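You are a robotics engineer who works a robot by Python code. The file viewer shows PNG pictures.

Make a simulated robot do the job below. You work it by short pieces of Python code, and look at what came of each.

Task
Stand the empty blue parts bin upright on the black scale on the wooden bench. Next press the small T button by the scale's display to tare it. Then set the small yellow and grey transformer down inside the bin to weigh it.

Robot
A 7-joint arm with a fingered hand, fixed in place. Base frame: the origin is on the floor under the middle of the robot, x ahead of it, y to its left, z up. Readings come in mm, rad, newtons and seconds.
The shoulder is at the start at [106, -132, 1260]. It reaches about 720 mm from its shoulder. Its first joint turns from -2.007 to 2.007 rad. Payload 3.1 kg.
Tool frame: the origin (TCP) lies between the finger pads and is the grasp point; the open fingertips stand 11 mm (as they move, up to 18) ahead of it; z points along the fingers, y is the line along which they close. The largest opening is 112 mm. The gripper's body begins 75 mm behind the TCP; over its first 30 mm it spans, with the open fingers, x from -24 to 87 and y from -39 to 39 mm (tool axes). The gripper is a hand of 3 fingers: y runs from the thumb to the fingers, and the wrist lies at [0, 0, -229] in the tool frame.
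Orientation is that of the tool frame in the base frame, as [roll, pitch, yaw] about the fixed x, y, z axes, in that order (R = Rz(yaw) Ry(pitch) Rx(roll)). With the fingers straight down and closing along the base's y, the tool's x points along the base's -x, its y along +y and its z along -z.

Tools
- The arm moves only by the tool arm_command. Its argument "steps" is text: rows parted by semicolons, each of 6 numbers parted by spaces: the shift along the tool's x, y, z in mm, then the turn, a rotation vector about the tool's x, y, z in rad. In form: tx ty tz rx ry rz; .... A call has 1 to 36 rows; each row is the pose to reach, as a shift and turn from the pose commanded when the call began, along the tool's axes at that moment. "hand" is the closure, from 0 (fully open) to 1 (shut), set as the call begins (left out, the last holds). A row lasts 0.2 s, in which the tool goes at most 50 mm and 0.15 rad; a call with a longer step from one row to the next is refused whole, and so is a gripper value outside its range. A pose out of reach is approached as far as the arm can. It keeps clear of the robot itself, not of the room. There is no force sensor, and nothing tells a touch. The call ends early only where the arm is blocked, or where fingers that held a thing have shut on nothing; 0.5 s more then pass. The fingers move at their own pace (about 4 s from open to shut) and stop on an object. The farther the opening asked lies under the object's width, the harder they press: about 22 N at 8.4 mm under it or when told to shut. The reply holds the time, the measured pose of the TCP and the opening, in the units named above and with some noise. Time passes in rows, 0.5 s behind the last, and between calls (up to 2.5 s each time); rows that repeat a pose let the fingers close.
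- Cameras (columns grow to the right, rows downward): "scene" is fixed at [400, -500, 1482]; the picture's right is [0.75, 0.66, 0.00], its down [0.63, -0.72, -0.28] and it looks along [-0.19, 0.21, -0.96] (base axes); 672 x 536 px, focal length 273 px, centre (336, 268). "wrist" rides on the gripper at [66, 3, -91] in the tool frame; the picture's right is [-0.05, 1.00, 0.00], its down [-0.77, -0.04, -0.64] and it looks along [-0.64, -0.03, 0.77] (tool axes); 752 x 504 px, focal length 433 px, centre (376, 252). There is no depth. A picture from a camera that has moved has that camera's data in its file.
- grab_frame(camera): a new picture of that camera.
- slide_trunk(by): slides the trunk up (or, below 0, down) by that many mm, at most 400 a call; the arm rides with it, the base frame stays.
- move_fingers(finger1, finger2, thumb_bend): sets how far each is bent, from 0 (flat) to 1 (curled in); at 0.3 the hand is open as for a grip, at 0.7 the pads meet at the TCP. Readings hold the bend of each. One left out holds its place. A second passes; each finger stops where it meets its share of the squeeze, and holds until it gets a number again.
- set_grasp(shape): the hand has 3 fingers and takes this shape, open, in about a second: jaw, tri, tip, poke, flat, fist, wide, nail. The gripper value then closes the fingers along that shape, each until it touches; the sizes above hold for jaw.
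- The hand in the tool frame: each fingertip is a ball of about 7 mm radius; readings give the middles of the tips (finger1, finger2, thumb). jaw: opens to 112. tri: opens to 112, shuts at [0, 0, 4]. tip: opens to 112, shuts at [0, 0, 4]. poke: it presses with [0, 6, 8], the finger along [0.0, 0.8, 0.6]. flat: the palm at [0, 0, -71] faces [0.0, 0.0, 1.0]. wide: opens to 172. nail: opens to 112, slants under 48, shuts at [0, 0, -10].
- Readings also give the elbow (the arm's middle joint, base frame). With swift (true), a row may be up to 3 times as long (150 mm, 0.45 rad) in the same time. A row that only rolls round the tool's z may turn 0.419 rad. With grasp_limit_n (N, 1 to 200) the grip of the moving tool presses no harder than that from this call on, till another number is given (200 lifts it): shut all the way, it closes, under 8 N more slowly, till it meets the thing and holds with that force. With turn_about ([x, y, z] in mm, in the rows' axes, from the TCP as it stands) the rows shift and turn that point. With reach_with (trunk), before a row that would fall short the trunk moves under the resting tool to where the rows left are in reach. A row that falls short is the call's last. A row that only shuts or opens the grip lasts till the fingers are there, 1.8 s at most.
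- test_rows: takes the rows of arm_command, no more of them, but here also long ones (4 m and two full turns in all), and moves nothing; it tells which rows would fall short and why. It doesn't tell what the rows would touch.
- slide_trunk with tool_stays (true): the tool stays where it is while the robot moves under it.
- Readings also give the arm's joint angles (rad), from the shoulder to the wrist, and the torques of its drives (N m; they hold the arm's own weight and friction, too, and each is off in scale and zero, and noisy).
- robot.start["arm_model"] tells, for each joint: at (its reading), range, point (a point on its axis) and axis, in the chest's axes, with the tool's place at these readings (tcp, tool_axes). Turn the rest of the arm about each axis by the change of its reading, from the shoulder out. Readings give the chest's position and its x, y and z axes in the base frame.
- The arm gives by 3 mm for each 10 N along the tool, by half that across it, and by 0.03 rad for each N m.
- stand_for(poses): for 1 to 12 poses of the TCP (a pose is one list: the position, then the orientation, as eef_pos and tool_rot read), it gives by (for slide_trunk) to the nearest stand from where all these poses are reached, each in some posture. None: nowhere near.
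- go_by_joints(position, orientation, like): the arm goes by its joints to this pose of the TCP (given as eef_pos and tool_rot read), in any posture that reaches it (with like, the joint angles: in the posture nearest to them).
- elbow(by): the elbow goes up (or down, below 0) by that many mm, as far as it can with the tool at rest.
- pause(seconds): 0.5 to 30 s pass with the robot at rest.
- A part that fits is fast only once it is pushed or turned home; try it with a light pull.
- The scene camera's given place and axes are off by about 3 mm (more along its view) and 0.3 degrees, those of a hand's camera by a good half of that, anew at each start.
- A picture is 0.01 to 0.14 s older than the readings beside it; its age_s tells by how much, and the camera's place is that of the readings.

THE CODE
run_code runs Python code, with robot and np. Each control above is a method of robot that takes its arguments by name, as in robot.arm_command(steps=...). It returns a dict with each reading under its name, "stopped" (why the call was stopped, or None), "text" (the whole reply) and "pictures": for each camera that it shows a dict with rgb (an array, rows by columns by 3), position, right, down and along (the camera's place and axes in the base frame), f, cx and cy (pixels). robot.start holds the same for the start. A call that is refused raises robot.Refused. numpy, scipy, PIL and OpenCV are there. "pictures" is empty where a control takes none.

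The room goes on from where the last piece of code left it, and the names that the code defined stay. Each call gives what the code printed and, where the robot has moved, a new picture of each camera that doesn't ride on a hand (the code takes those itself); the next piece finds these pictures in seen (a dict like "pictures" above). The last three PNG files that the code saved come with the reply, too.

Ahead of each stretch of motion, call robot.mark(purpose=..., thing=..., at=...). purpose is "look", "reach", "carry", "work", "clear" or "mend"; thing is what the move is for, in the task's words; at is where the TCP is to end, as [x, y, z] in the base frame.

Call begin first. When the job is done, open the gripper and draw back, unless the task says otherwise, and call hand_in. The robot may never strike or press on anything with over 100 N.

Request:
begin()

```text
The code runs in /workdir/runs/start0.
time_s: 0.0
eef_pos: [277.8, -281.7, 1129.6]
tool_rot: [3.141, 0.002, -3.141]
grip_width: 111.8
shape: jaw
bend: [0.3, 0.3, 0.3]
fingertips: [[9.5, 61.4, 5.6], [-10.7, 61.1, 4.9], [0.4, -63.2, 4.1]]
joint angles: [1.234, -0.527, 0.099, 2.344, 0.0, 0.698, -2.278]
joint torques: [0.05, -0.43, -2.73, -3.77, -0.07, 0.04, 0.02]
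elbow: [149.1, -169.8, 1509.4]
trunk travel left (down, up): [-857.0, 133.0]
chest position: [-0.5, -0.8, 1279.4]
chest axes: [[1.0, 0.0, -0.0002], [0.0, 1.0, 0.0008], [0.0002, -0.0008, 1.0]]
at 0 s; pictures: scene
```

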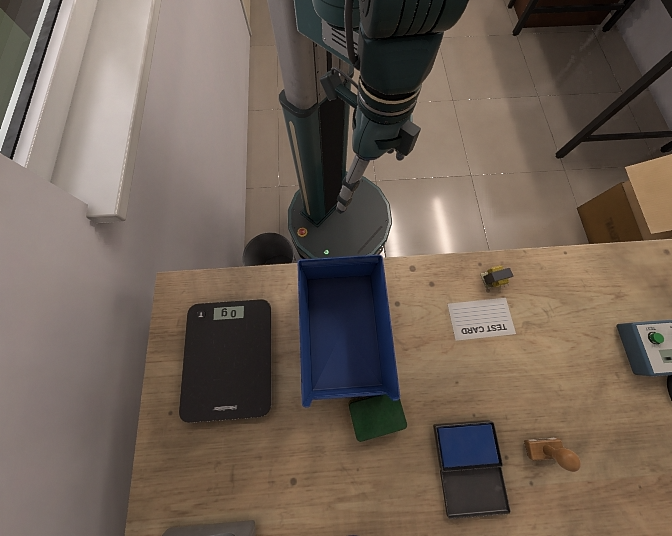

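```python
from PIL import Image
import json
s=robot.start
print({k:v for k,v in s.items() if k not in('pictures',)})
for k,p in s['pictures'].items():
    print(k,{a:b for a,b in p.items() if a!='rgb'})
w=robot.grab_frame(camera='wrist')
print(w['text'])
p=w['pictures']['wrist'];print({a:b for a,b in p.items() if a!='rgb'})
Image.fromarray(p['rgb']).save('w0.png')
sc=s['pictures']['scene']
Image.fromarray(sc['rgb']).crop((160,230,430,460)).resize((1350,1150),Image.BICUBIC).save('s0a.png')
Image.fromarray(sc['rgb']).crop((440,240,540,350)).resize((1000,1100),Image.BICUBIC).save('s0b.png')
```

```text
{'stopped': None, 'text': 'time_s: 0.0\neef_pos: [277.8, -281.7, 1129.6]\ntool_rot: [3.141, 0.002, -3.141]\ngrip_width: 111.8\nshape: jaw\nbend: [0.3, 0.3, 0.3]\nfingertips: [[9.5, 61.4, 5.6], [-10.7, 61.1, 4.9], [0.4, -63.2, 4.1]]\njoint angles: [1.234, -0.527, 0.099, 2.344, 0.0, 0.698, -2.278]\njoint torques: [0.05, -0.43, -2.73, -3.77, -0.07, 0.04, 0.02]\nelbow: [149.1, -169.8, 1509.4]\ntrunk travel left (down, up): [-857.0, 133.0]\nchest position: [-0.5, -0.8, 1279.4]\nchest axes: [[1.0, 0.0, -0.0002], [0.0, 1.0, 0.0008], [0.0002, -0.0008, 1.0]]', 'time_s': 0.0, 'eef_pos': [277.8, -281.7, 1129.6], 'tool_rot': [3.141, 0.002, -3.141], 'grip_width': 111.8, 'shape': 'jaw', 'bend': [0.3, 0.3, 0.3], 'fingertips': [[9.5, 61.4, 5.6], [-10.7, 61.1, 4.9], [0.4, -63.2, 4.1]], 'joint angles': [1.234, -0.527, 0.099, 2.344, 0.0, 0.698, -2.278], 'joint torques': [0.05, -0.43, -2.73, -3.77, -0.07, 0.04, 0.02], 'elbow': [149.1, -169.8, 1509.4], 'trunk travel left (down, up)': [-857.0, 133.0], 'chest position': [-0.5, -0.8, 1279.4], 'chest axes': [[1.0, 0.0, -0.0002], [0.0, 1.0, 0.0008], [0.0002, -0.0008, 1.0]], 'arm_model': {'at': [1.23465, -0.52744, 0.09896, 2.3445, -0.00035, 0.69761, -2.27835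], 'range': [[-1.95477, 1.95477], [-2.35619, 2.35619], [-0.31416, 2.70526], [0.03491, 2.56563], [-2.86234, 2.86234], [-2.00713, 2.00713], [-3.00197, 3.00197]], 'point': [[59.8, 1.0, -99.9], [105.9, -131.1, -19.8], [105.9, -131.1, 0.2], [148.9, -167.6, 231.3], [203.9, -214.7, 197.2], [279.4, -279.3, 78.9], [279.4, -279.4, 8.9]], 'axis': [[0.0002, -0.0008, -1.0], [0.0002, -0.0008, -1.0], [0.6497, 0.7602, -0.0005], [0.6497, 0.7602, -0.0005], [0.4888, -0.4182, -0.7656], [0.6495, 0.7604, -0.0007], [0.0004, -0.0013, -1.0]], 'slides': [False, False, False, False, False, False, False], 'tcp': [279.5, -279.6, -149.8], 'tool_axes': [[-1.0, -0.0007, -0.0004], [-0.0007, 1.0, -0.0013], [0.0004, -0.0013, -1.0]]}}
scene {'position': array([ 400., -500., 1482.]), 'right': array([0.7546, 0.6562, 0.    ]), 'down': array([ 0.6294, -0.7238, -0.2829]), 'along': array([-0.1857,  0.2135, -0.9591]), 'f': 273.2, 'cx': 336.0, 'cy': 268.0, 'age_s': 0.085}
wrist {'position': array([ 214.8, -279.5, 1220.2]), 'right': array([4.510e-02, 9.989e-01, 4.000e-04]), 'down': array([ 0.7711, -0.035 ,  0.6358]), 'along': array([ 0.6351, -0.0284, -0.7719]), 'f': 432.6, 'cx': 376.0, 'cy': 252.0, 'age_s': 0.046}
taken
{'position': array([ 214.8, -279.5, 1220.2]), 'right': array([4.510e-02, 9.989e-01, 4.000e-04]), 'down': array([ 0.7711, -0.035 ,  0.6358]), 'along': array([ 0.6351, -0.0284, -0.7719]), 'f': 432.6, 'cx': 376.0, 'cy': 252.0, 'age_s': 0.046}
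at 0 s; pictures: w0.png, s0a.png, s0b.png
```

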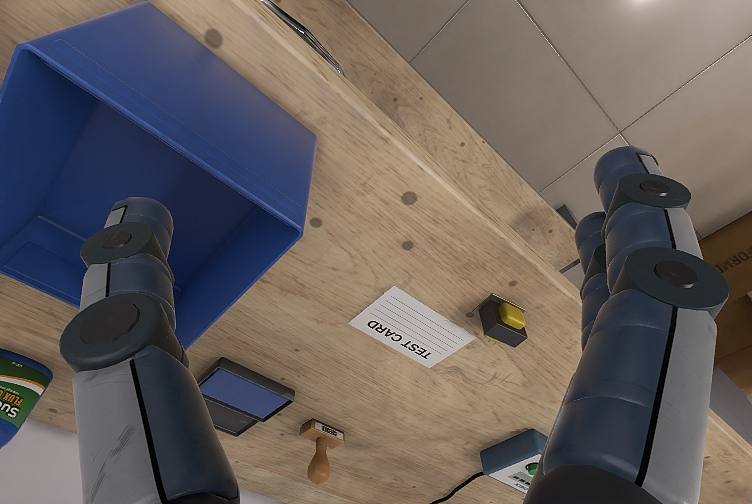

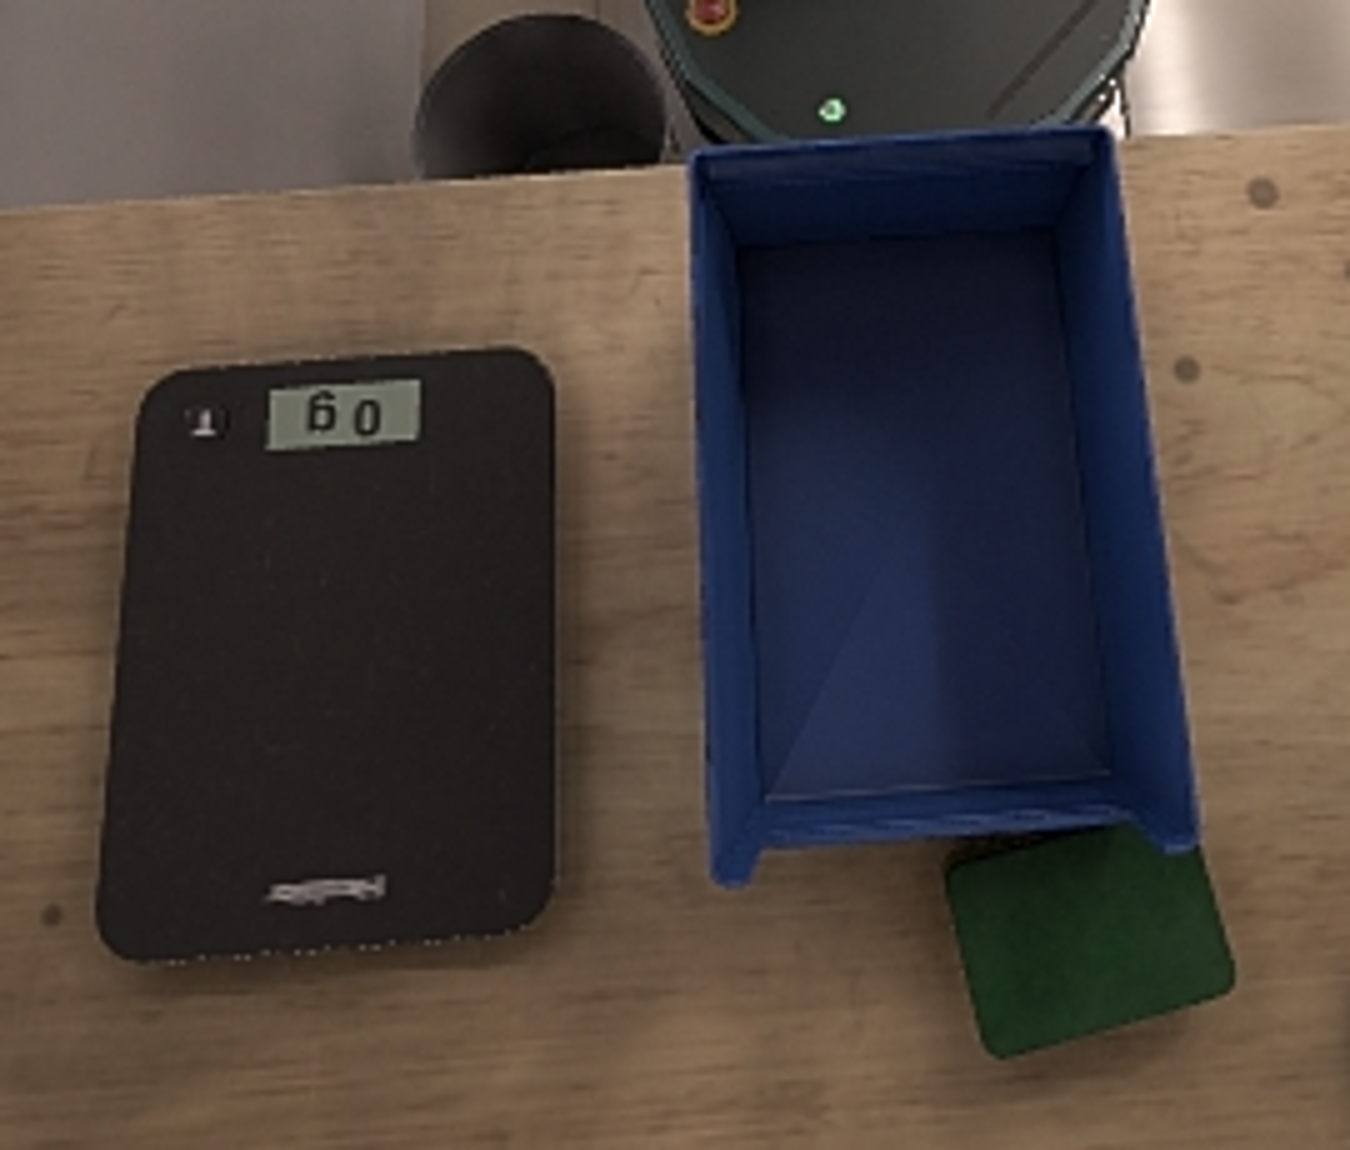

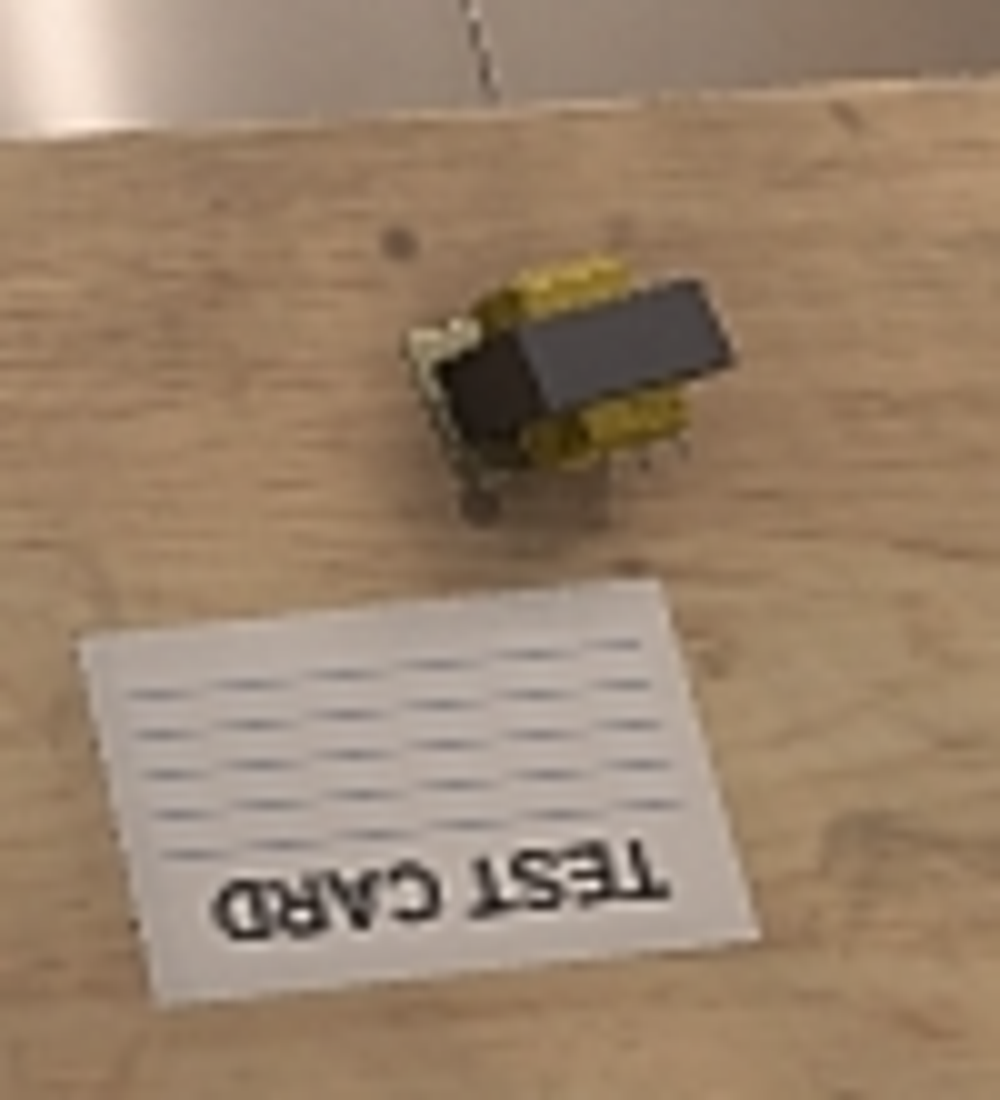

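```python
from scipy.spatial.transform import Rotation as Rot
np.set_printoptions(precision=3,suppress=True)
S0=s['pictures']['scene']; W0=p
def ray(c,u,v):
    d=np.array(c['along'])+np.array(c['right'])*(u-c['cx'])/c['f']+np.array(c['down'])*(v-c['cy'])/c['f']
    return np.array(c['position'],float),d/np.linalg.norm(d)
def tri(*obs):
    A=np.zeros((3,3));b=np.zeros(3)
    rs=[ray(*o) for o in obs]
    for o,d in rs:
        M=np.eye(3)-np.outer(d,d);A+=M;b+=M@o
    x=np.linalg.solve(A,b)
    return x,[round(float(np.linalg.norm(np.cross(x-o,d))),1) for o,d in rs]
def onz(c,u,v,z):
    o,d=ray(c,u,v);return o+d*(z-o[2])/d[2]
def proj(c,P):
    q=np.array(P,float)-c['position']
    z=q@c['along'];return np.array([c['cx']+c['f']*(q@c['right'])/z,c['cy']+c['f']*(q@c['down'])/z])
def zoom(c,box,k,name,gain=1.0):
    im=c['rgb'].astype(float)
    if gain!=1: im=255*(im/255)**(1/gain)
    I=Image.fromarray(im.clip(0,255).astype(np.uint8)).crop(box)
    I=I.resize((I.width*k,I.height*k),Image.BICUBIC)
    from PIL import ImageDraw
    d=ImageDraw.Draw(I)
    st=10 if k>=6 else 20 if k>=3 else 50
    for x in range((box[0]//st+1)*st,box[2],st):
        d.line([((x-box[0])*k,0),((x-box[0])*k,8)],fill=(255,255,0));d.text(((x-box[0])*k+2,8),str(x),fill=(255,255,0))
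    for y in range((box[1]//st+1)*st,box[3],st):
        d.line([(0,(y-box[1])*k),(8,(y-box[1])*k)],fill=(255,255,0));d.text((10,(y-box[1])*k-4),str(y),fill=(255,255,0))
    I.save(name)
for a,b in [((447.8,303.8),(394,286)),((506,297.5),(476,337)),((516.2,333.8),(430,368)),((455.7,340.5),(348,322)),((412.4,268.4),(409,198)),((397.2,304),(316,222.5))]:
    print(tri((S0,*a),(W0,*b)))
zoom(W0,(0,0,340,360),4,'a.png',1.5)
zoom(W0,(440,270,560,370),10,'b.png',1.3)
zoom(S0,(280,240,420,450),6,'c.png',1.7)
```

```text
(array([ 519.311, -275.266,  904.754]), [0.4, 0.4])
(array([ 605.256, -183.135,  903.802]), [0.7, 0.7])
(array([ 661.305, -233.867,  903.238]), [0.2, 0.2])
(array([ 575.095, -326.564,  901.68 ]), [0.1, 0.1])
(array([ 416.137, -260.634,  903.449]), [0.7, 0.7])
(array([ 439.251, -344.619,  901.497]), [1.1, 1.1])
at 0 s; pictures: a.png, b.png, c.png
```

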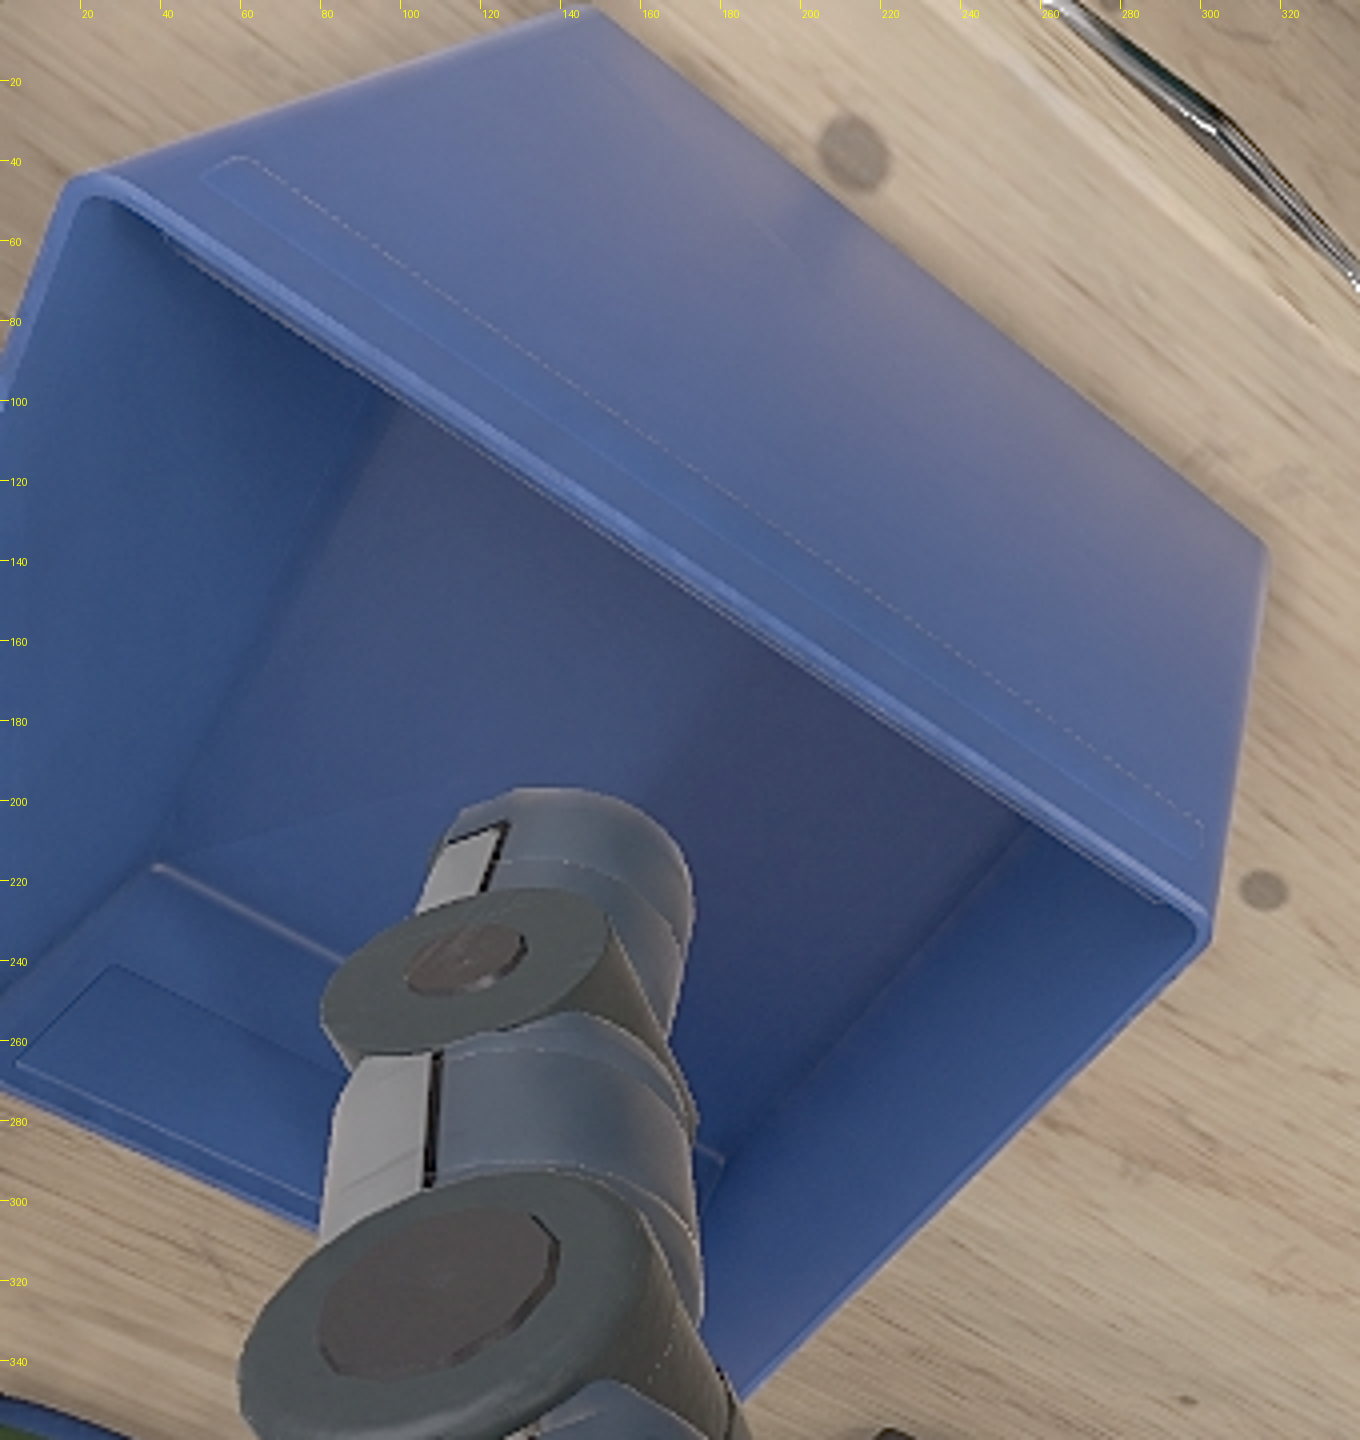

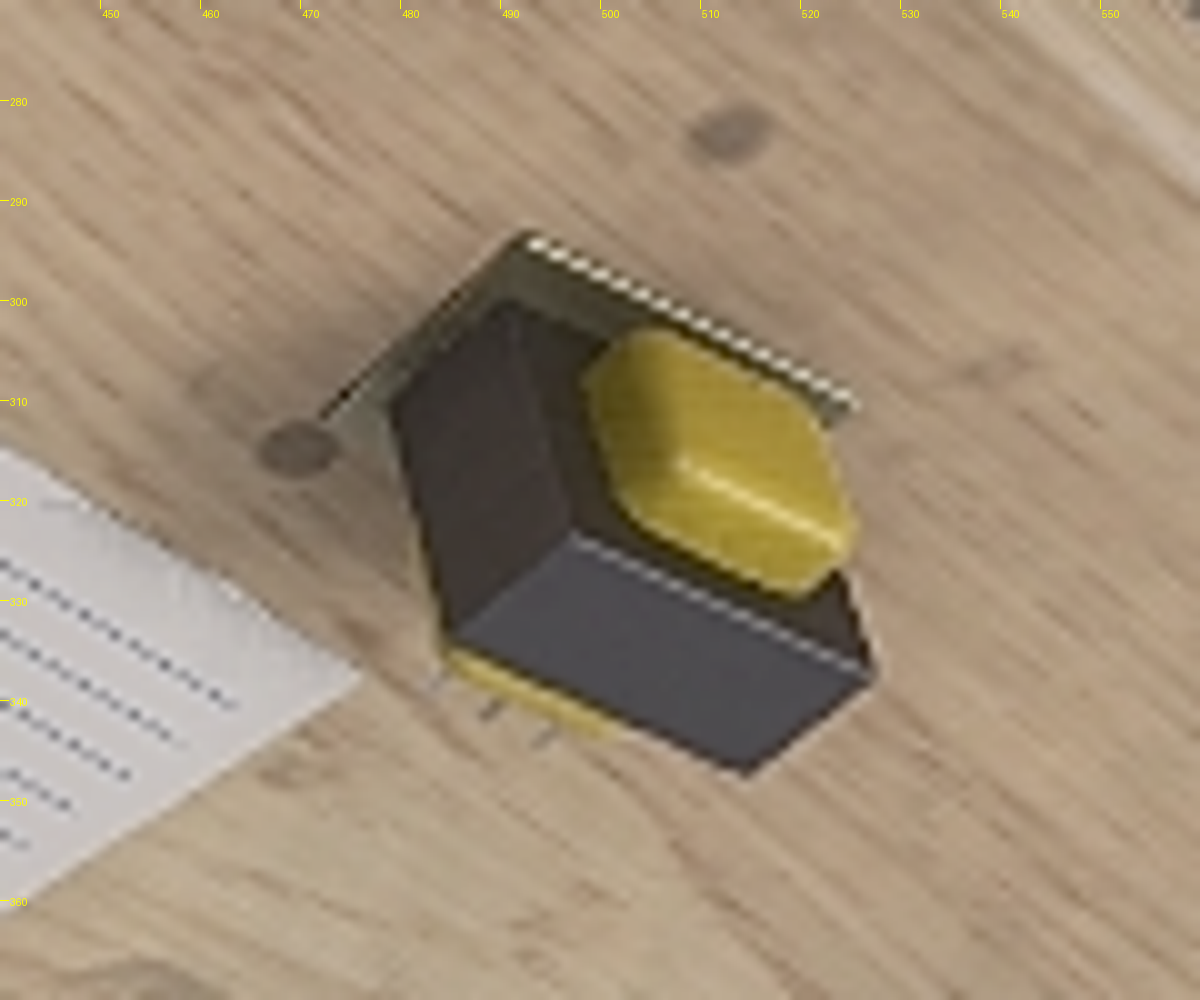

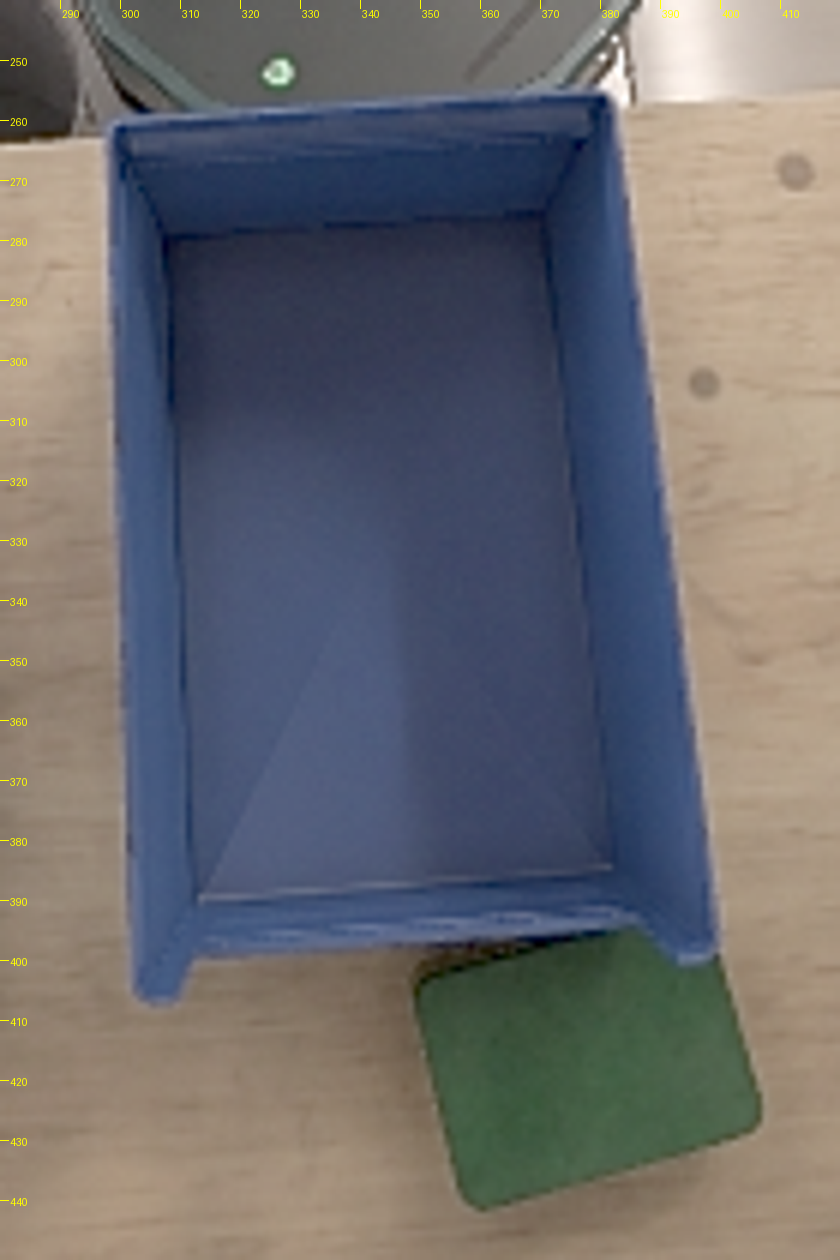

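```python
ZB=903
print('rim near L',tri((S0,299,260.5),(W0,21,46)))
print('rim near R',tri((S0,382,255.5),(W0,302,232)))
print('floor far L',tri((S0,313,389.7),(W0,38,216)))
print('floor far R',tri((S0,381.7,384.2),(W0,181,290.5)))
print('outer bottom near',onz(W0,148,1,ZB),onz(W0,317,136,ZB))
print('floor near',onz(S0,308,279.5,ZB+3),onz(S0,370.5,275.5,ZB+3))
print('transf top')
for a,b in [((492,272.5),(497.3,323.5)),((510,268),(527.5,337)),((513.7,276.3),(514.5,347.7)),((495.3,281.2),(484.5,334))]:
    print(tri((S0,*a),(W0,*b)))
print('transf base',onz(W0,492.3,293,ZB+1),onz(W0,526,310,ZB+1),onz(W0,471.5,312,ZB+1))
zoom(S0,(170,285,290,435),8,'a.png',1.8)
zoom(S0,(0,200,672,536),2,'b.png',1.2)
```

```text
rim near L (array([ 255.225, -430.166, 1026.6  ]), [1.4, 1.4])
rim near R (array([ 358.016, -327.621, 1025.948]), [0.3, 0.3])
floor far L (array([ 417.401, -586.333,  906.833]), [1.1, 1.1])
floor far R (array([ 511.773, -490.685,  908.014]), [1.5, 1.5])
outer bottom near [ 260.372 -428.107  903.   ] [ 356.895 -331.753  903.   ]
floor near [ 259.682 -431.32   906.   ] [ 356.434 -335.281  906.   ]
transf top
(array([ 544.343, -174.648,  937.081]), [0.4, 0.4])
(array([ 567.81 , -140.861,  935.872]), [0.3, 0.3])
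(array([ 582.412, -152.225,  937.422]), [0.2, 0.2])
(array([ 559.47 , -185.723,  937.033]), [0.1, 0.1])
transf base [ 534.898 -174.256  904.   ] [ 562.137 -135.214  904.   ] [ 562.626 -192.886  904.   ]
at 0 s; pictures: a.png, b.png
```

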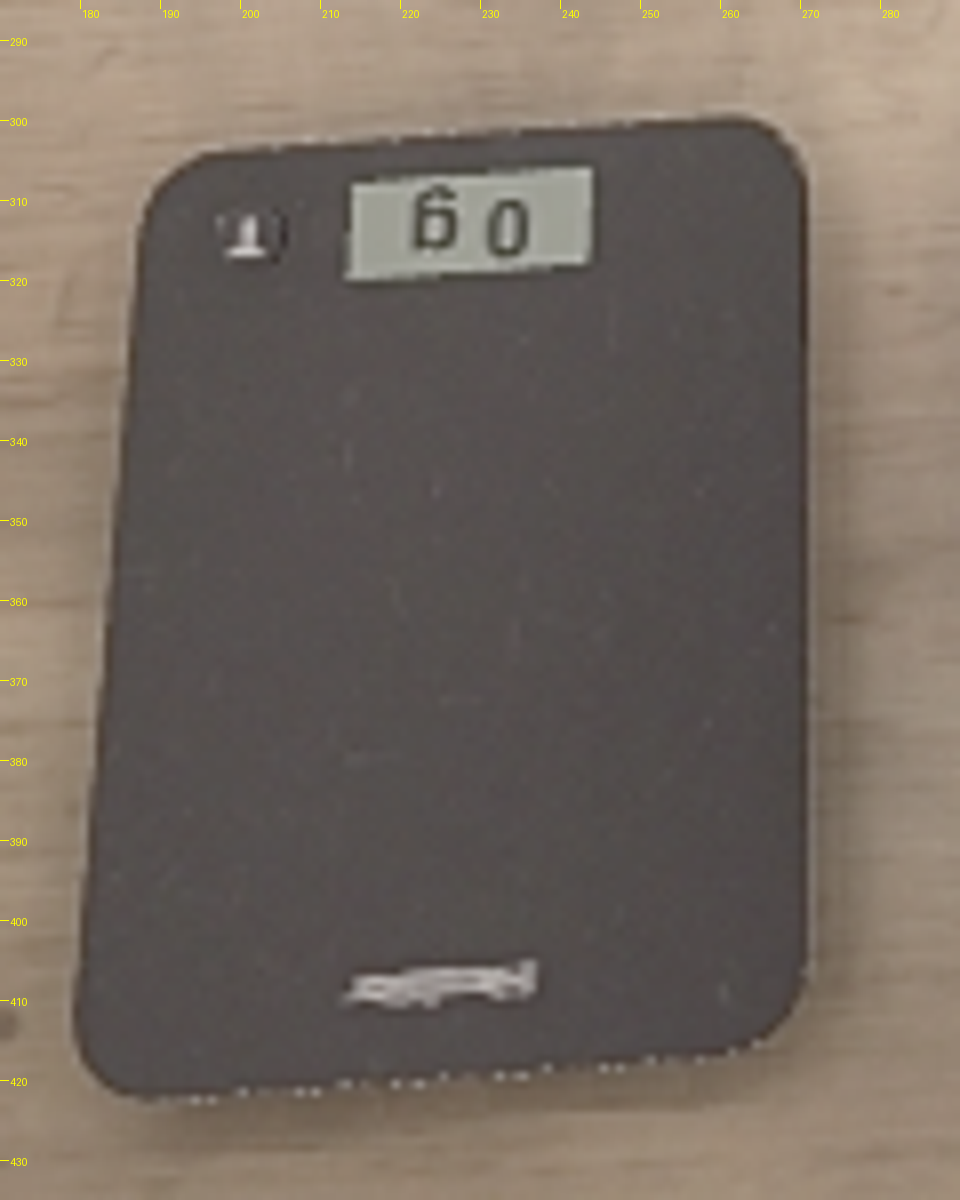

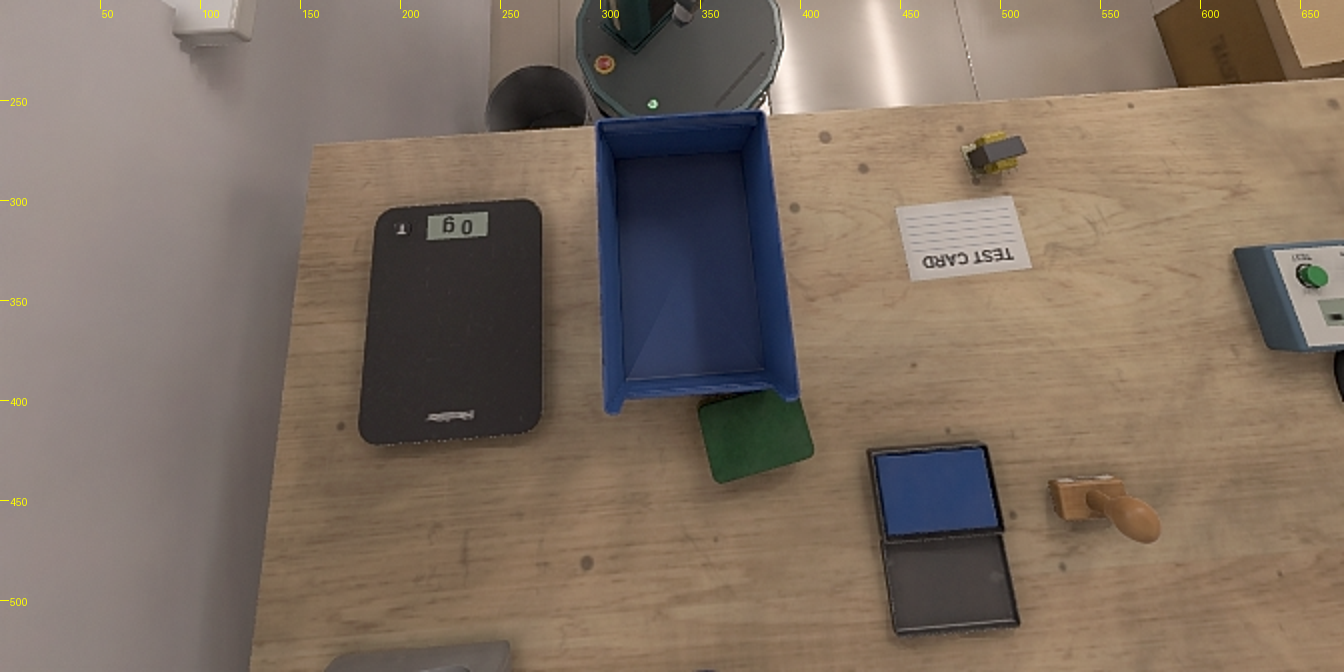

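```python
c45=np.sqrt(.5)
U=np.array([c45,c45,0]);V=np.array([c45,-c45,0]);Z=np.array([0,0,1.])
def B(P): P=np.array(P,float);return np.array([P@U,P@V,P[2]])
def Wd(u,v,z): return u*U+v*V+z*Z
np.set_printoptions(precision=1,suppress=True)
for z in (915,925,935):
    print('z',z)
    for n,q in dict(T=(200.8,314.5),dispNL=(213.9,307.8),dispNR=(244,305.7),dispFL=(213.2,320),dispFR=(243.8,318),nearL=(197,304),nearR=(262,299.5),leftN=(187.3,315),leftF=(179.2,411),farL=(190,422.5),farR=(261,416.5),rightN=(271,310),rightF=(271.3,405)).items():
        print('  ',n,B(onz(S0,*q,z)))
print('bin')
for n,q,z in [('rimNL',(298,260),1026),('rimNR',(383,255),1026),('rimFL',(302.3,406.5),1026),('rimFR',(399.8,400),1026),('rimFLin',(309,407),1026),('rimFRin',(393,400.5),1026),('flNL',(308,279.5),906),('flNR',(370.5,275.5),906),('flFL',(313,389.7),906),('flFR',(381.7,384.2),906),('lipL',(312,399.5),965),('lipR',(386,394.5),965),('rimLmid',(299.6,330),1026),('rimRmid',(391.5,330),1026)]:
    print('  ',n,B(onz(S0,*q,z)))
print(B(onz(W0,148,1,ZB)),B(onz(W0,317,136,ZB)))
print(B(onz(W0,186,348,1026)),B(onz(W0,303,236,1026)),B(onz(W0,0,92,1026)),B(onz(W0,16,47,1026)))
for z in (950,960,970,980): print('lip',B(onz(W0,0,273,z)),B(onz(W0,79,309,z)),B(onz(S0,350,397,z)))
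print('bench',B(onz(S0,157,272,ZB)),B(onz(S0,126,535,ZB)),B(onz(S0,670,239,ZB)))
print('green',[B(onz(S0,*q,ZB+2)) for q in [(349,403),(359,442),(407,428),(397,392)]])
print('shoulder',B([106,-132,1260]),'tcp',B(s['eef_pos']))
print('wall floor',B(onz(S0,246,230,0)),B(onz(S0,250,40,0)))
```

```text
z 915
   T [-343.9  549.8  915. ]
   dispNL [-317.8  537.8  915. ]
   dispNR [-255.6  537.7  915. ]
   dispFL [-317.8  562.8  915. ]
   dispFR [-255.4  563.1  915. ]
   nearL [-353.4  527.4  915. ]
   nearR [-218.4  527.3  915. ]
   leftN [-371.6  548.9  915. ]
   leftF [-371.7  727.9  915. ]
   farL [-350.   748.7  915. ]
   farR [-218.7  747.8  915. ]
   rightN [-199.6  550.6  915. ]
   rightF [-199.5  729.6  915. ]
z 925
   T [-339.1  551.3  925. ]
   dispNL [-313.4  539.5  925. ]
   dispNR [-252.3  539.5  925. ]
   dispFL [-313.5  564.1  925. ]
   dispFR [-252.1  564.4  925. ]
   nearL [-348.4  529.3  925. ]
   nearR [-215.8  529.2  925. ]
   leftN [-366.3  550.4  925. ]
   leftF [-366.4  726.3  925. ]
   farL [-345.1  746.7  925. ]
   farR [-216.1  745.9  925. ]
   rightN [-197.4  552.1  925. ]
   rightF [-197.2  728.   925. ]
z 935
   T [-334.3  552.8  935. ]
   dispNL [-309.1  541.3  935. ]
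   dispNR [-249.1  541.2  935. ]
   dispFL [-309.1  565.4  935. ]
   dispFR [-248.9  565.7  935. ]
   nearL [-343.4  531.2  935. ]
   nearR [-213.2  531.2  935. ]
   leftN [-361.  552.  935.]
   leftF [-361.1  724.6  935. ]
   farL [-340.1  744.7  935. ]
   farR [-213.5  743.9  935. ]
   rightN [-195.1  553.6  935. ]
   rightF [-195.   726.4  935. ]
bin
   rimNL [-126.9  482.9 1026. ]
   rimNR [  23.1  484.1 1026. ]
   rimFL [-127.5  716.7 1026. ]
   rimFR [  21.   718.1 1026. ]
   rimFLin [-117.4  718.1 1026. ]
   rimFRin [  10.6  718.  1026. ]
   flNL [-121.4  488.6  906. ]
   flNR [ 15.  489.1 906. ]
   flFL [-120.6  709.7  906. ]
   flFR [ 13.7 709.2 906. ]
   lipL [-118.   717.7  965. ]
   lipR [ 10.5 718.7 965. ]
   rimLmid [-127.9  603.2 1026. ]
   rimRmid [  21.6  613.7 1026. ]
[-118.6  486.8  903. ] [ 17.8 486.9 903. ]
[  22.  624. 1026.] [  23.9  486.7 1026. ] [-123.9  512.3 1026. ] [-123.9  487.1 1026. ]
lip [-114.   744.2  950. ] [-49.4 744.9 950. ] [-51.6 720.7 950. ]
lip [-111.5  729.6  960. ] [-49.2 730.3 960. ] [-52.  719.1 960. ]
lip [-109.  715.  970.] [-49.1 715.6 970. ] [-52.3 717.5 970. ]
lip [-106.5  700.4  980. ] [-49. 701. 980.] [-52.7 715.9 980. ]
bench [-452.4  447.7  903. ] [-451.4  917.3  903. ] [706.  450.2 903. ]
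green [array([-52.8, 738.2, 905. ]), array([-39.8, 805. , 905. ]), array([ 52.3, 788.3, 905. ]), array([ 41.8, 725.3, 905. ])]
shoulder [ -18.4  168.3 1260. ] tcp [  -2.8  395.6 1129.6]
wall floor [-553.6  -69.8    0. ] [ -559.9 -1624.      0. ]
at 0 s; pictures: none, as the robot has not moved
```

```python
from scipy.spatial.transform import Slerp
from scipy.interpolate import CubicSpline, PchipInterpolator
def Rof(r): return Rot.from_euler('xyz',r['tool_rot']).as_matrix()
def Rdown(ydir):
    y=np.array(ydir,float);y/=np.linalg.norm(y);z=-Z;return np.column_stack([np.cross(y,z),y,z])
def eul(R): return Rot.from_matrix(R).as_euler('xyz').tolist()
cur={'p':np.array(s['eef_pos'],float),'R':Rof(s)}
def rows_for(poses):
    out=[]
    for P,R in poses:
        t=cur['R'].T@(P-cur['p']);r=Rot.from_matrix(cur['R'].T@R).as_rotvec()
        out.append(' '.join('%.2f'%a for a in t)+' '+' '.join('%.4f'%a for a in r))
    return '; '.join(out)
def ease(t): return 0.5-0.5*np.cos(np.pi*t)
def bez(pts,t):
    pts=[np.array(q,float) for q in pts]
    while len(pts)>1: pts=[(1-t)*a+t*b for a,b in zip(pts[:-1],pts[1:])]
    return pts[0]
def path(ctrl,R1,n,r0=0,r1=1,p0=None,R0=None):
    p0=cur['p'] if p0 is None else p0; R0=cur['R'] if R0 is None else R0
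    ts=np.linspace(0,1,400);Ps=np.array([bez([p0]+list(ctrl),t) for t in ts])
    L=np.r_[0,np.cumsum(np.linalg.norm(np.diff(Ps,axis=0),axis=1))]+ts*1e-6;L/=L[-1]
    sl=Slerp([0,1],Rot.from_matrix([R0,R1]));out=[]
    for i in range(1,n+1):
        e=ease(i/n);P=np.array([np.interp(e,L,Ps[:,k]) for k in range(3)])
        out.append((P,sl(ease(np.clip((i/n-r0)/(r1-r0),0,1))).as_matrix()))
    return out
def steps(poses):
    a=[(cur['p'],cur['R'])]+poses
    return max(np.linalg.norm(x[0]-y[0]) for x,y in zip(a[:-1],a[1:])),max(Rot.from_matrix(x[1].T@y[1]).magnitude() for x,y in zip(a[:-1],a[1:]))
def show(r):
    print('stopped',r['stopped'],'| t',r['time_s'],'| tcp(uvz)',B(r['eef_pos']),'cmd',B(cur['p']),'| rot err %.3f'%Rot.from_matrix(Rof(r).T@cur['R']).magnitude())
    for k in ('grip_width','bend','fingertips','joint angles','joint torques','elbow','chest position'): print('  ',k,r.get(k))
def go(poses,**kw):
    global last
    r=robot.arm_command(steps=rows_for(poses),**kw)
    if r['stopped'] is None: cur['p'],cur['R']=poses[-1][0].copy(),poses[-1][1].copy()
    else: cur['p'],cur['R']=np.array(r['eef_pos'],float),Rof(r);print(r['text'])
    last=r;show(r);return r
def cam(n): return robot.grab_frame(camera=n)['pictures'][n]
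RG=Rdown(U);RP=Rdown(V)
poses=[(Wd(-51.5,595,1080),RG),(Wd(-51.5,595,990),RG),(Wd(-51.5,595,1050),RG),(Wd(-282,670,1050),RP),(Wd(-282,670,1012),RP),(Wd(-282,670,1100),RP),(Wd(-339,551,1080),RP),(Wd(-339,551,930),RP)]
print(robot.test_rows(steps=rows_for(poses))['text'])
print(robot.stand_for(poses=[list(P)+eul(R) for P,R in poses]+[[563,-163,922]+eul(RG),list(Wd(-282,670,950))+eul(RP)])['text'])
# finger joints in the tool frame
def tool_pt(c,r,u,v,x):
    o,d=ray(c,u,v);R=Rof(r);o=R.T@(o-np.array(r['eef_pos']));d=R.T@d;return o+d*(x-o[0])/d[0]
print([tool_pt(W0,s,*q,12) for q in [(116,240),(108,321)]],[tool_pt(W0,s,*q,22) for q in [(654,187),(676,273)]])
zoom(S0,(260,0,480,240),5,'a.png',1.5)
```

```text
would fall short: row 4, 5, 6, 7, 8 (row 4: the arm can't take that pose from this posture; short by 152.0 mm and 0.977 rad; no clear posture reaches the last pose from here; it does with the tool turned by [-0.262, 0.0, 0.0] rad about the base axes; with reach_with the robot looks for a place from which the rows are in reach)
fingertips at the last pose, as now bent (base frame): [[202.0, -665.0, 926.0], [188.0, -679.0, 926.0], [107.0, -584.0, 927.0]]
by: None
[array([ 12. , -52.3, -22. ]), array([ 12. , -43.3, -43.9])] [array([ 22. ,  48.4, -25.9]), array([ 22. ,  40.7, -47.6])]
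at 0 s; pictures: scene, a.png
```

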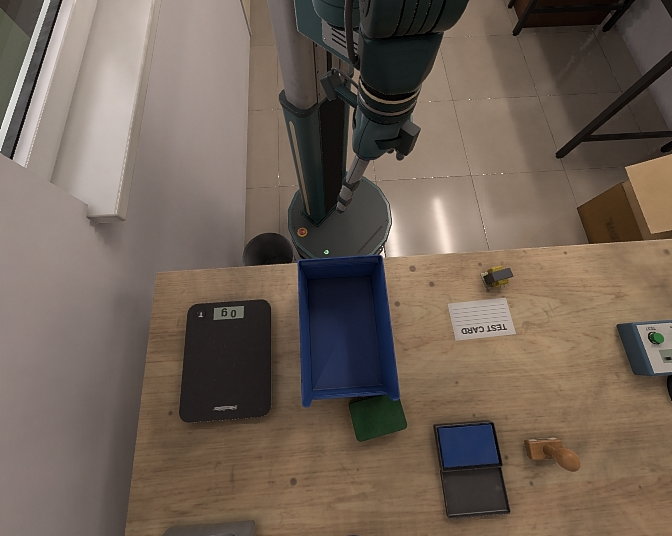

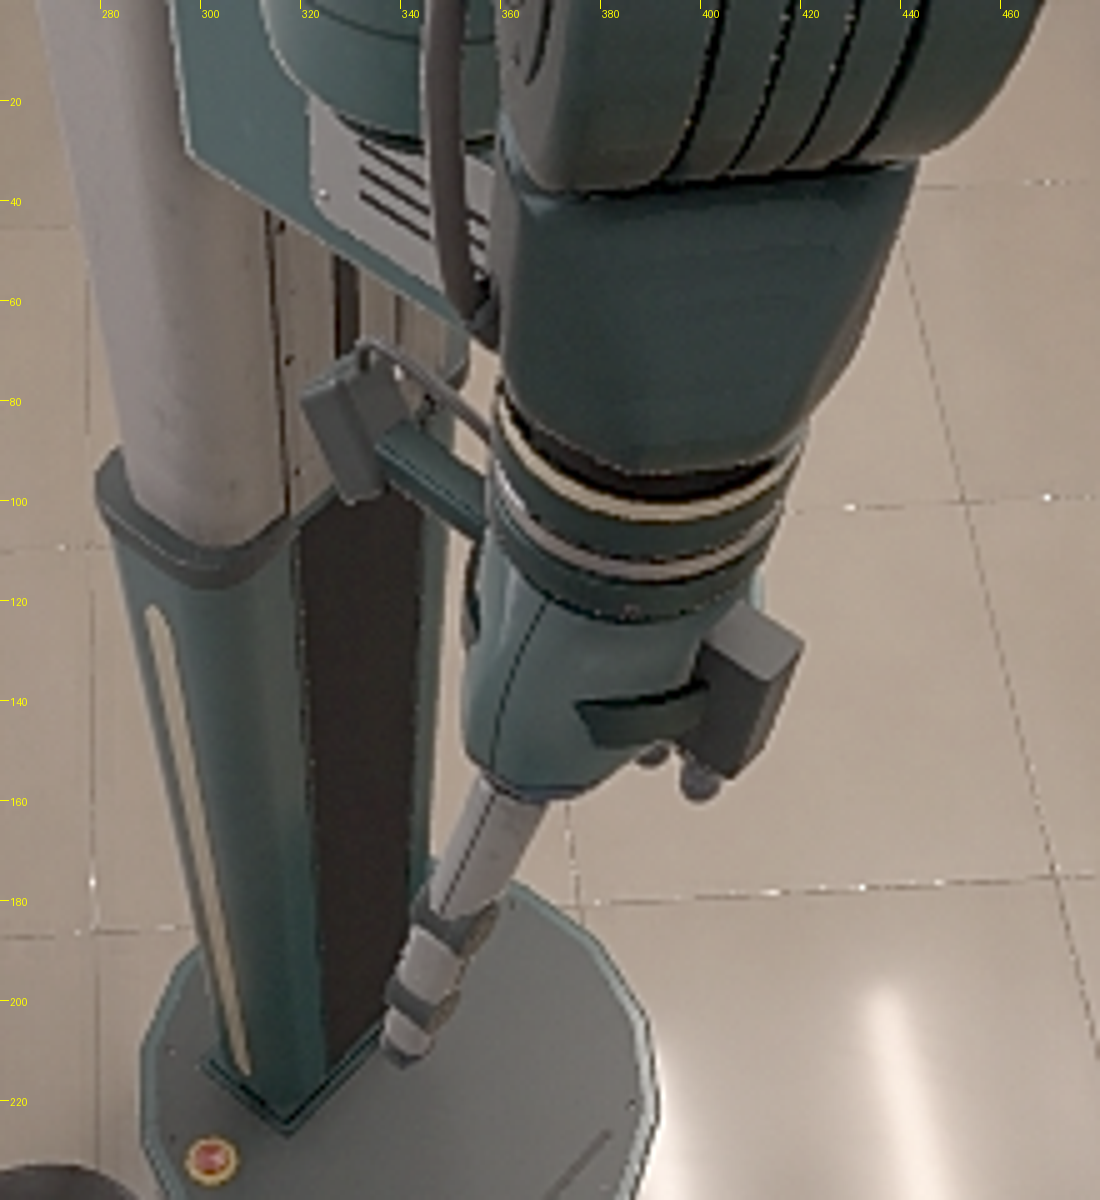

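```python
def Rz(a): return Rot.from_rotvec([0,0,a]).as_matrix()
def Rtx(a): return Rot.from_rotvec([a,0,0]).as_matrix()
def Rty(a): return Rot.from_rotvec([0,a,0]).as_matrix()
rad=np.radians
TILT=rad(16)
RG=Rdown(-U)@Rtx(-TILT)
print('tool axes in uvz',[B(RG[:,i]*100) for i in range(3)])
def trap(t,a=0.12):
    vm=1/(1-a)
    return vm*t*t/(2*a) if t<a else 1-vm*(1-t)**2/(2*a) if t>1-a else vm*(t-a/2)
P1=Wd(22,597,1075)
n=32;app=[]
R00=Rdown([0,1,0])
for i in range(1,n+1):
    t=i/n;e=ease(t)
    P=bez([cur['p'],Wd(15,540,1130),P1],e)
    app.append((P,Rz(-rad(225)*trap(t))@R00@Rtx(-TILT*e)))
print(steps(app),Rot.from_matrix(app[-1][1].T@RG).magnitude())
print(robot.test_rows(steps=rows_for(app))['text'])
RP=Rz(rad(90))@RG
seq=app[3::4]+[(Wd(19,597,972),RG),(Wd(19,597,1050),RG),(Wd(-130,590,1050),Rz(rad(45))@RG),(Wd(-278,583,1050),RP),(Wd(-278,583,990),RP),(Wd(-278,583,1090),RP)]
print(robot.test_rows(steps=rows_for(seq))['text'])
for al,be in [(25,10),(25,12),(25,15),(30,12),(20,16)]:
    R=Rdown(V)@Rtx(-rad(be))@Rty(-rad(al));P=Wd(-220,668,950)
    wr=B(P-229*R[:,2]);print(al,be,wr,np.hypot(wr[0]-42,wr[1]-42),robot.stand_for(poses=[list(P)+eul(R)])['text'])
```

```text
tool axes in uvz [array([ -0., 100.,   0.]), array([-96.1,   0. ,  27.6]), array([-27.6,  -0. , -96.1])]
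(np.float64(10.869603812271292), 0.14012166110147167) 5.294103056225324e-18
would fall short: row 25, 26, 27, 28, 29, 30, 31, 32 (row 25: joint 7 at its end (1 is at the shoulder); short by 2.0 mm and 2.164 rad; another posture of the arm reaches the last pose; with reach_with the robot looks for a place from which the rows are in reach)
fingertips at the last pose, as now bent (base frame): [[403.0, -456.0, 1088.0], [389.0, -441.0, 1088.0], [481.0, -363.0, 1054.0]]
would fall short: row 7, 8, 9, 10, 11, 12 (row 7: joint 7 at its end (1 is at the shoulder); short by 6.0 mm and 1.798 rad; another posture of the arm reaches the last pose; with reach_with the robot looks for a place from which the rows are in reach)
fingertips at the last pose, as now bent (base frame): [[268.0, -644.0, 1103.0], [254.0, -658.0, 1103.0], [175.0, -566.0, 1070.0]]
25 10 [-123.2  632.  1154.4] 612.658891219715 by: None
25 12 [-123.2  624.8 1153. ] 605.8141888722039 by: None
25 15 [-123.2  614.3 1150.5] 595.6561348757419 by: -100.0
30 12 [-105.5  626.8 1144. ] 603.0826512705951 by: None
20 16 [-141.7  608.7 1156.9] 595.7097201230448 by: -100.0
at 0 s; pictures: scene
```

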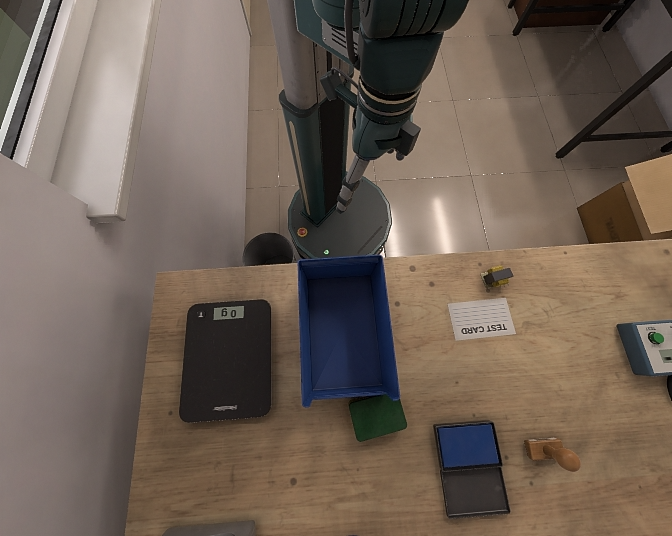

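```python
def rows_for(poses):
    out=[];prev=np.zeros(3)
    for P,R in poses:
        t=cur['R'].T@(P-cur['p']);r=Rot.from_matrix(cur['R'].T@R).as_rotvec()
        m=np.linalg.norm(r)
        if m>1e-6:
            r2=r*(m-2*np.pi)/m
            if np.linalg.norm(r2-prev)<np.linalg.norm(r-prev): r=r2
        prev=r
        out.append(' '.join('%.2f'%a for a in t)+' '+' '.join('%.4f'%a for a in r))
    return '; '.join(out)
print(robot.test_rows(steps=rows_for(app))['text'])
print(robot.test_rows(steps=rows_for(seq))['text'])
```

```text
every row is in reach
fingertips at the last pose, as now bent (base frame): [[403.0, -456.0, 1088.0], [389.0, -441.0, 1088.0], [481.0, -363.0, 1054.0]]
every row is in reach
fingertips at the last pose, as now bent (base frame): [[268.0, -644.0, 1103.0], [254.0, -658.0, 1103.0], [175.0, -566.0, 1070.0]]
at 0 s; pictures: scene
```

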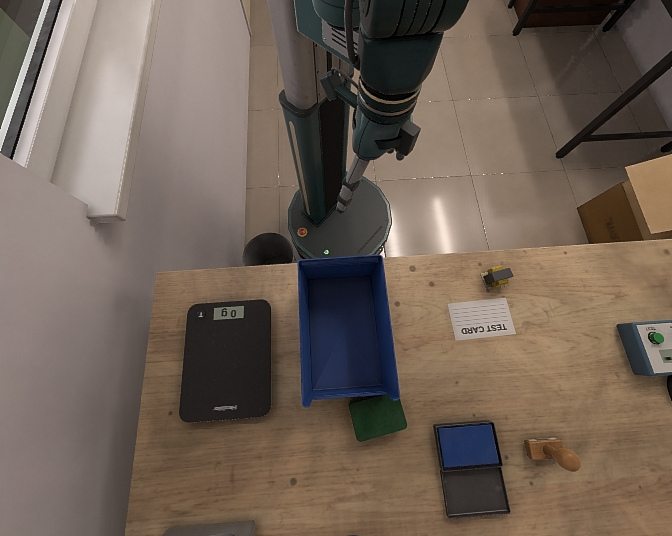

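```python
robot.mark(purpose='reach',thing='empty blue parts bin',at=[float(a) for a in Wd(19,597,970)])
r1=go(app,hand=0.52)
W1=cam('wrist');S1=cam('scene')
Image.fromarray(W1['rgb']).resize((1504,1008),Image.BICUBIC).save('a.png')
```

```text
stopped None | t 7.3 | tcp(uvz) [  24.   597.4 1076.2] cmd [  22.  597. 1075.] | rot err 0.005
   grip_width 54.5
   bend [0.51, 0.51, 0.51]
   fingertips [[10.4, 34.9, 3.9], [-10.2, 33.9, 4.4], [-0.1, -35.9, 3.9]]
   joint angles [0.463, 0.325, 0.949, 1.19, -0.326, 1.026, 1.74]
   joint torques [-0.28, -0.21, -6.65, -4.18, -0.23, -0.01, 0.02]
   elbow [334.2, -212.2, 1391.2]
   chest position [2.1, -0.2, 1279.1]
at 7 s; pictures: scene, a.png
```

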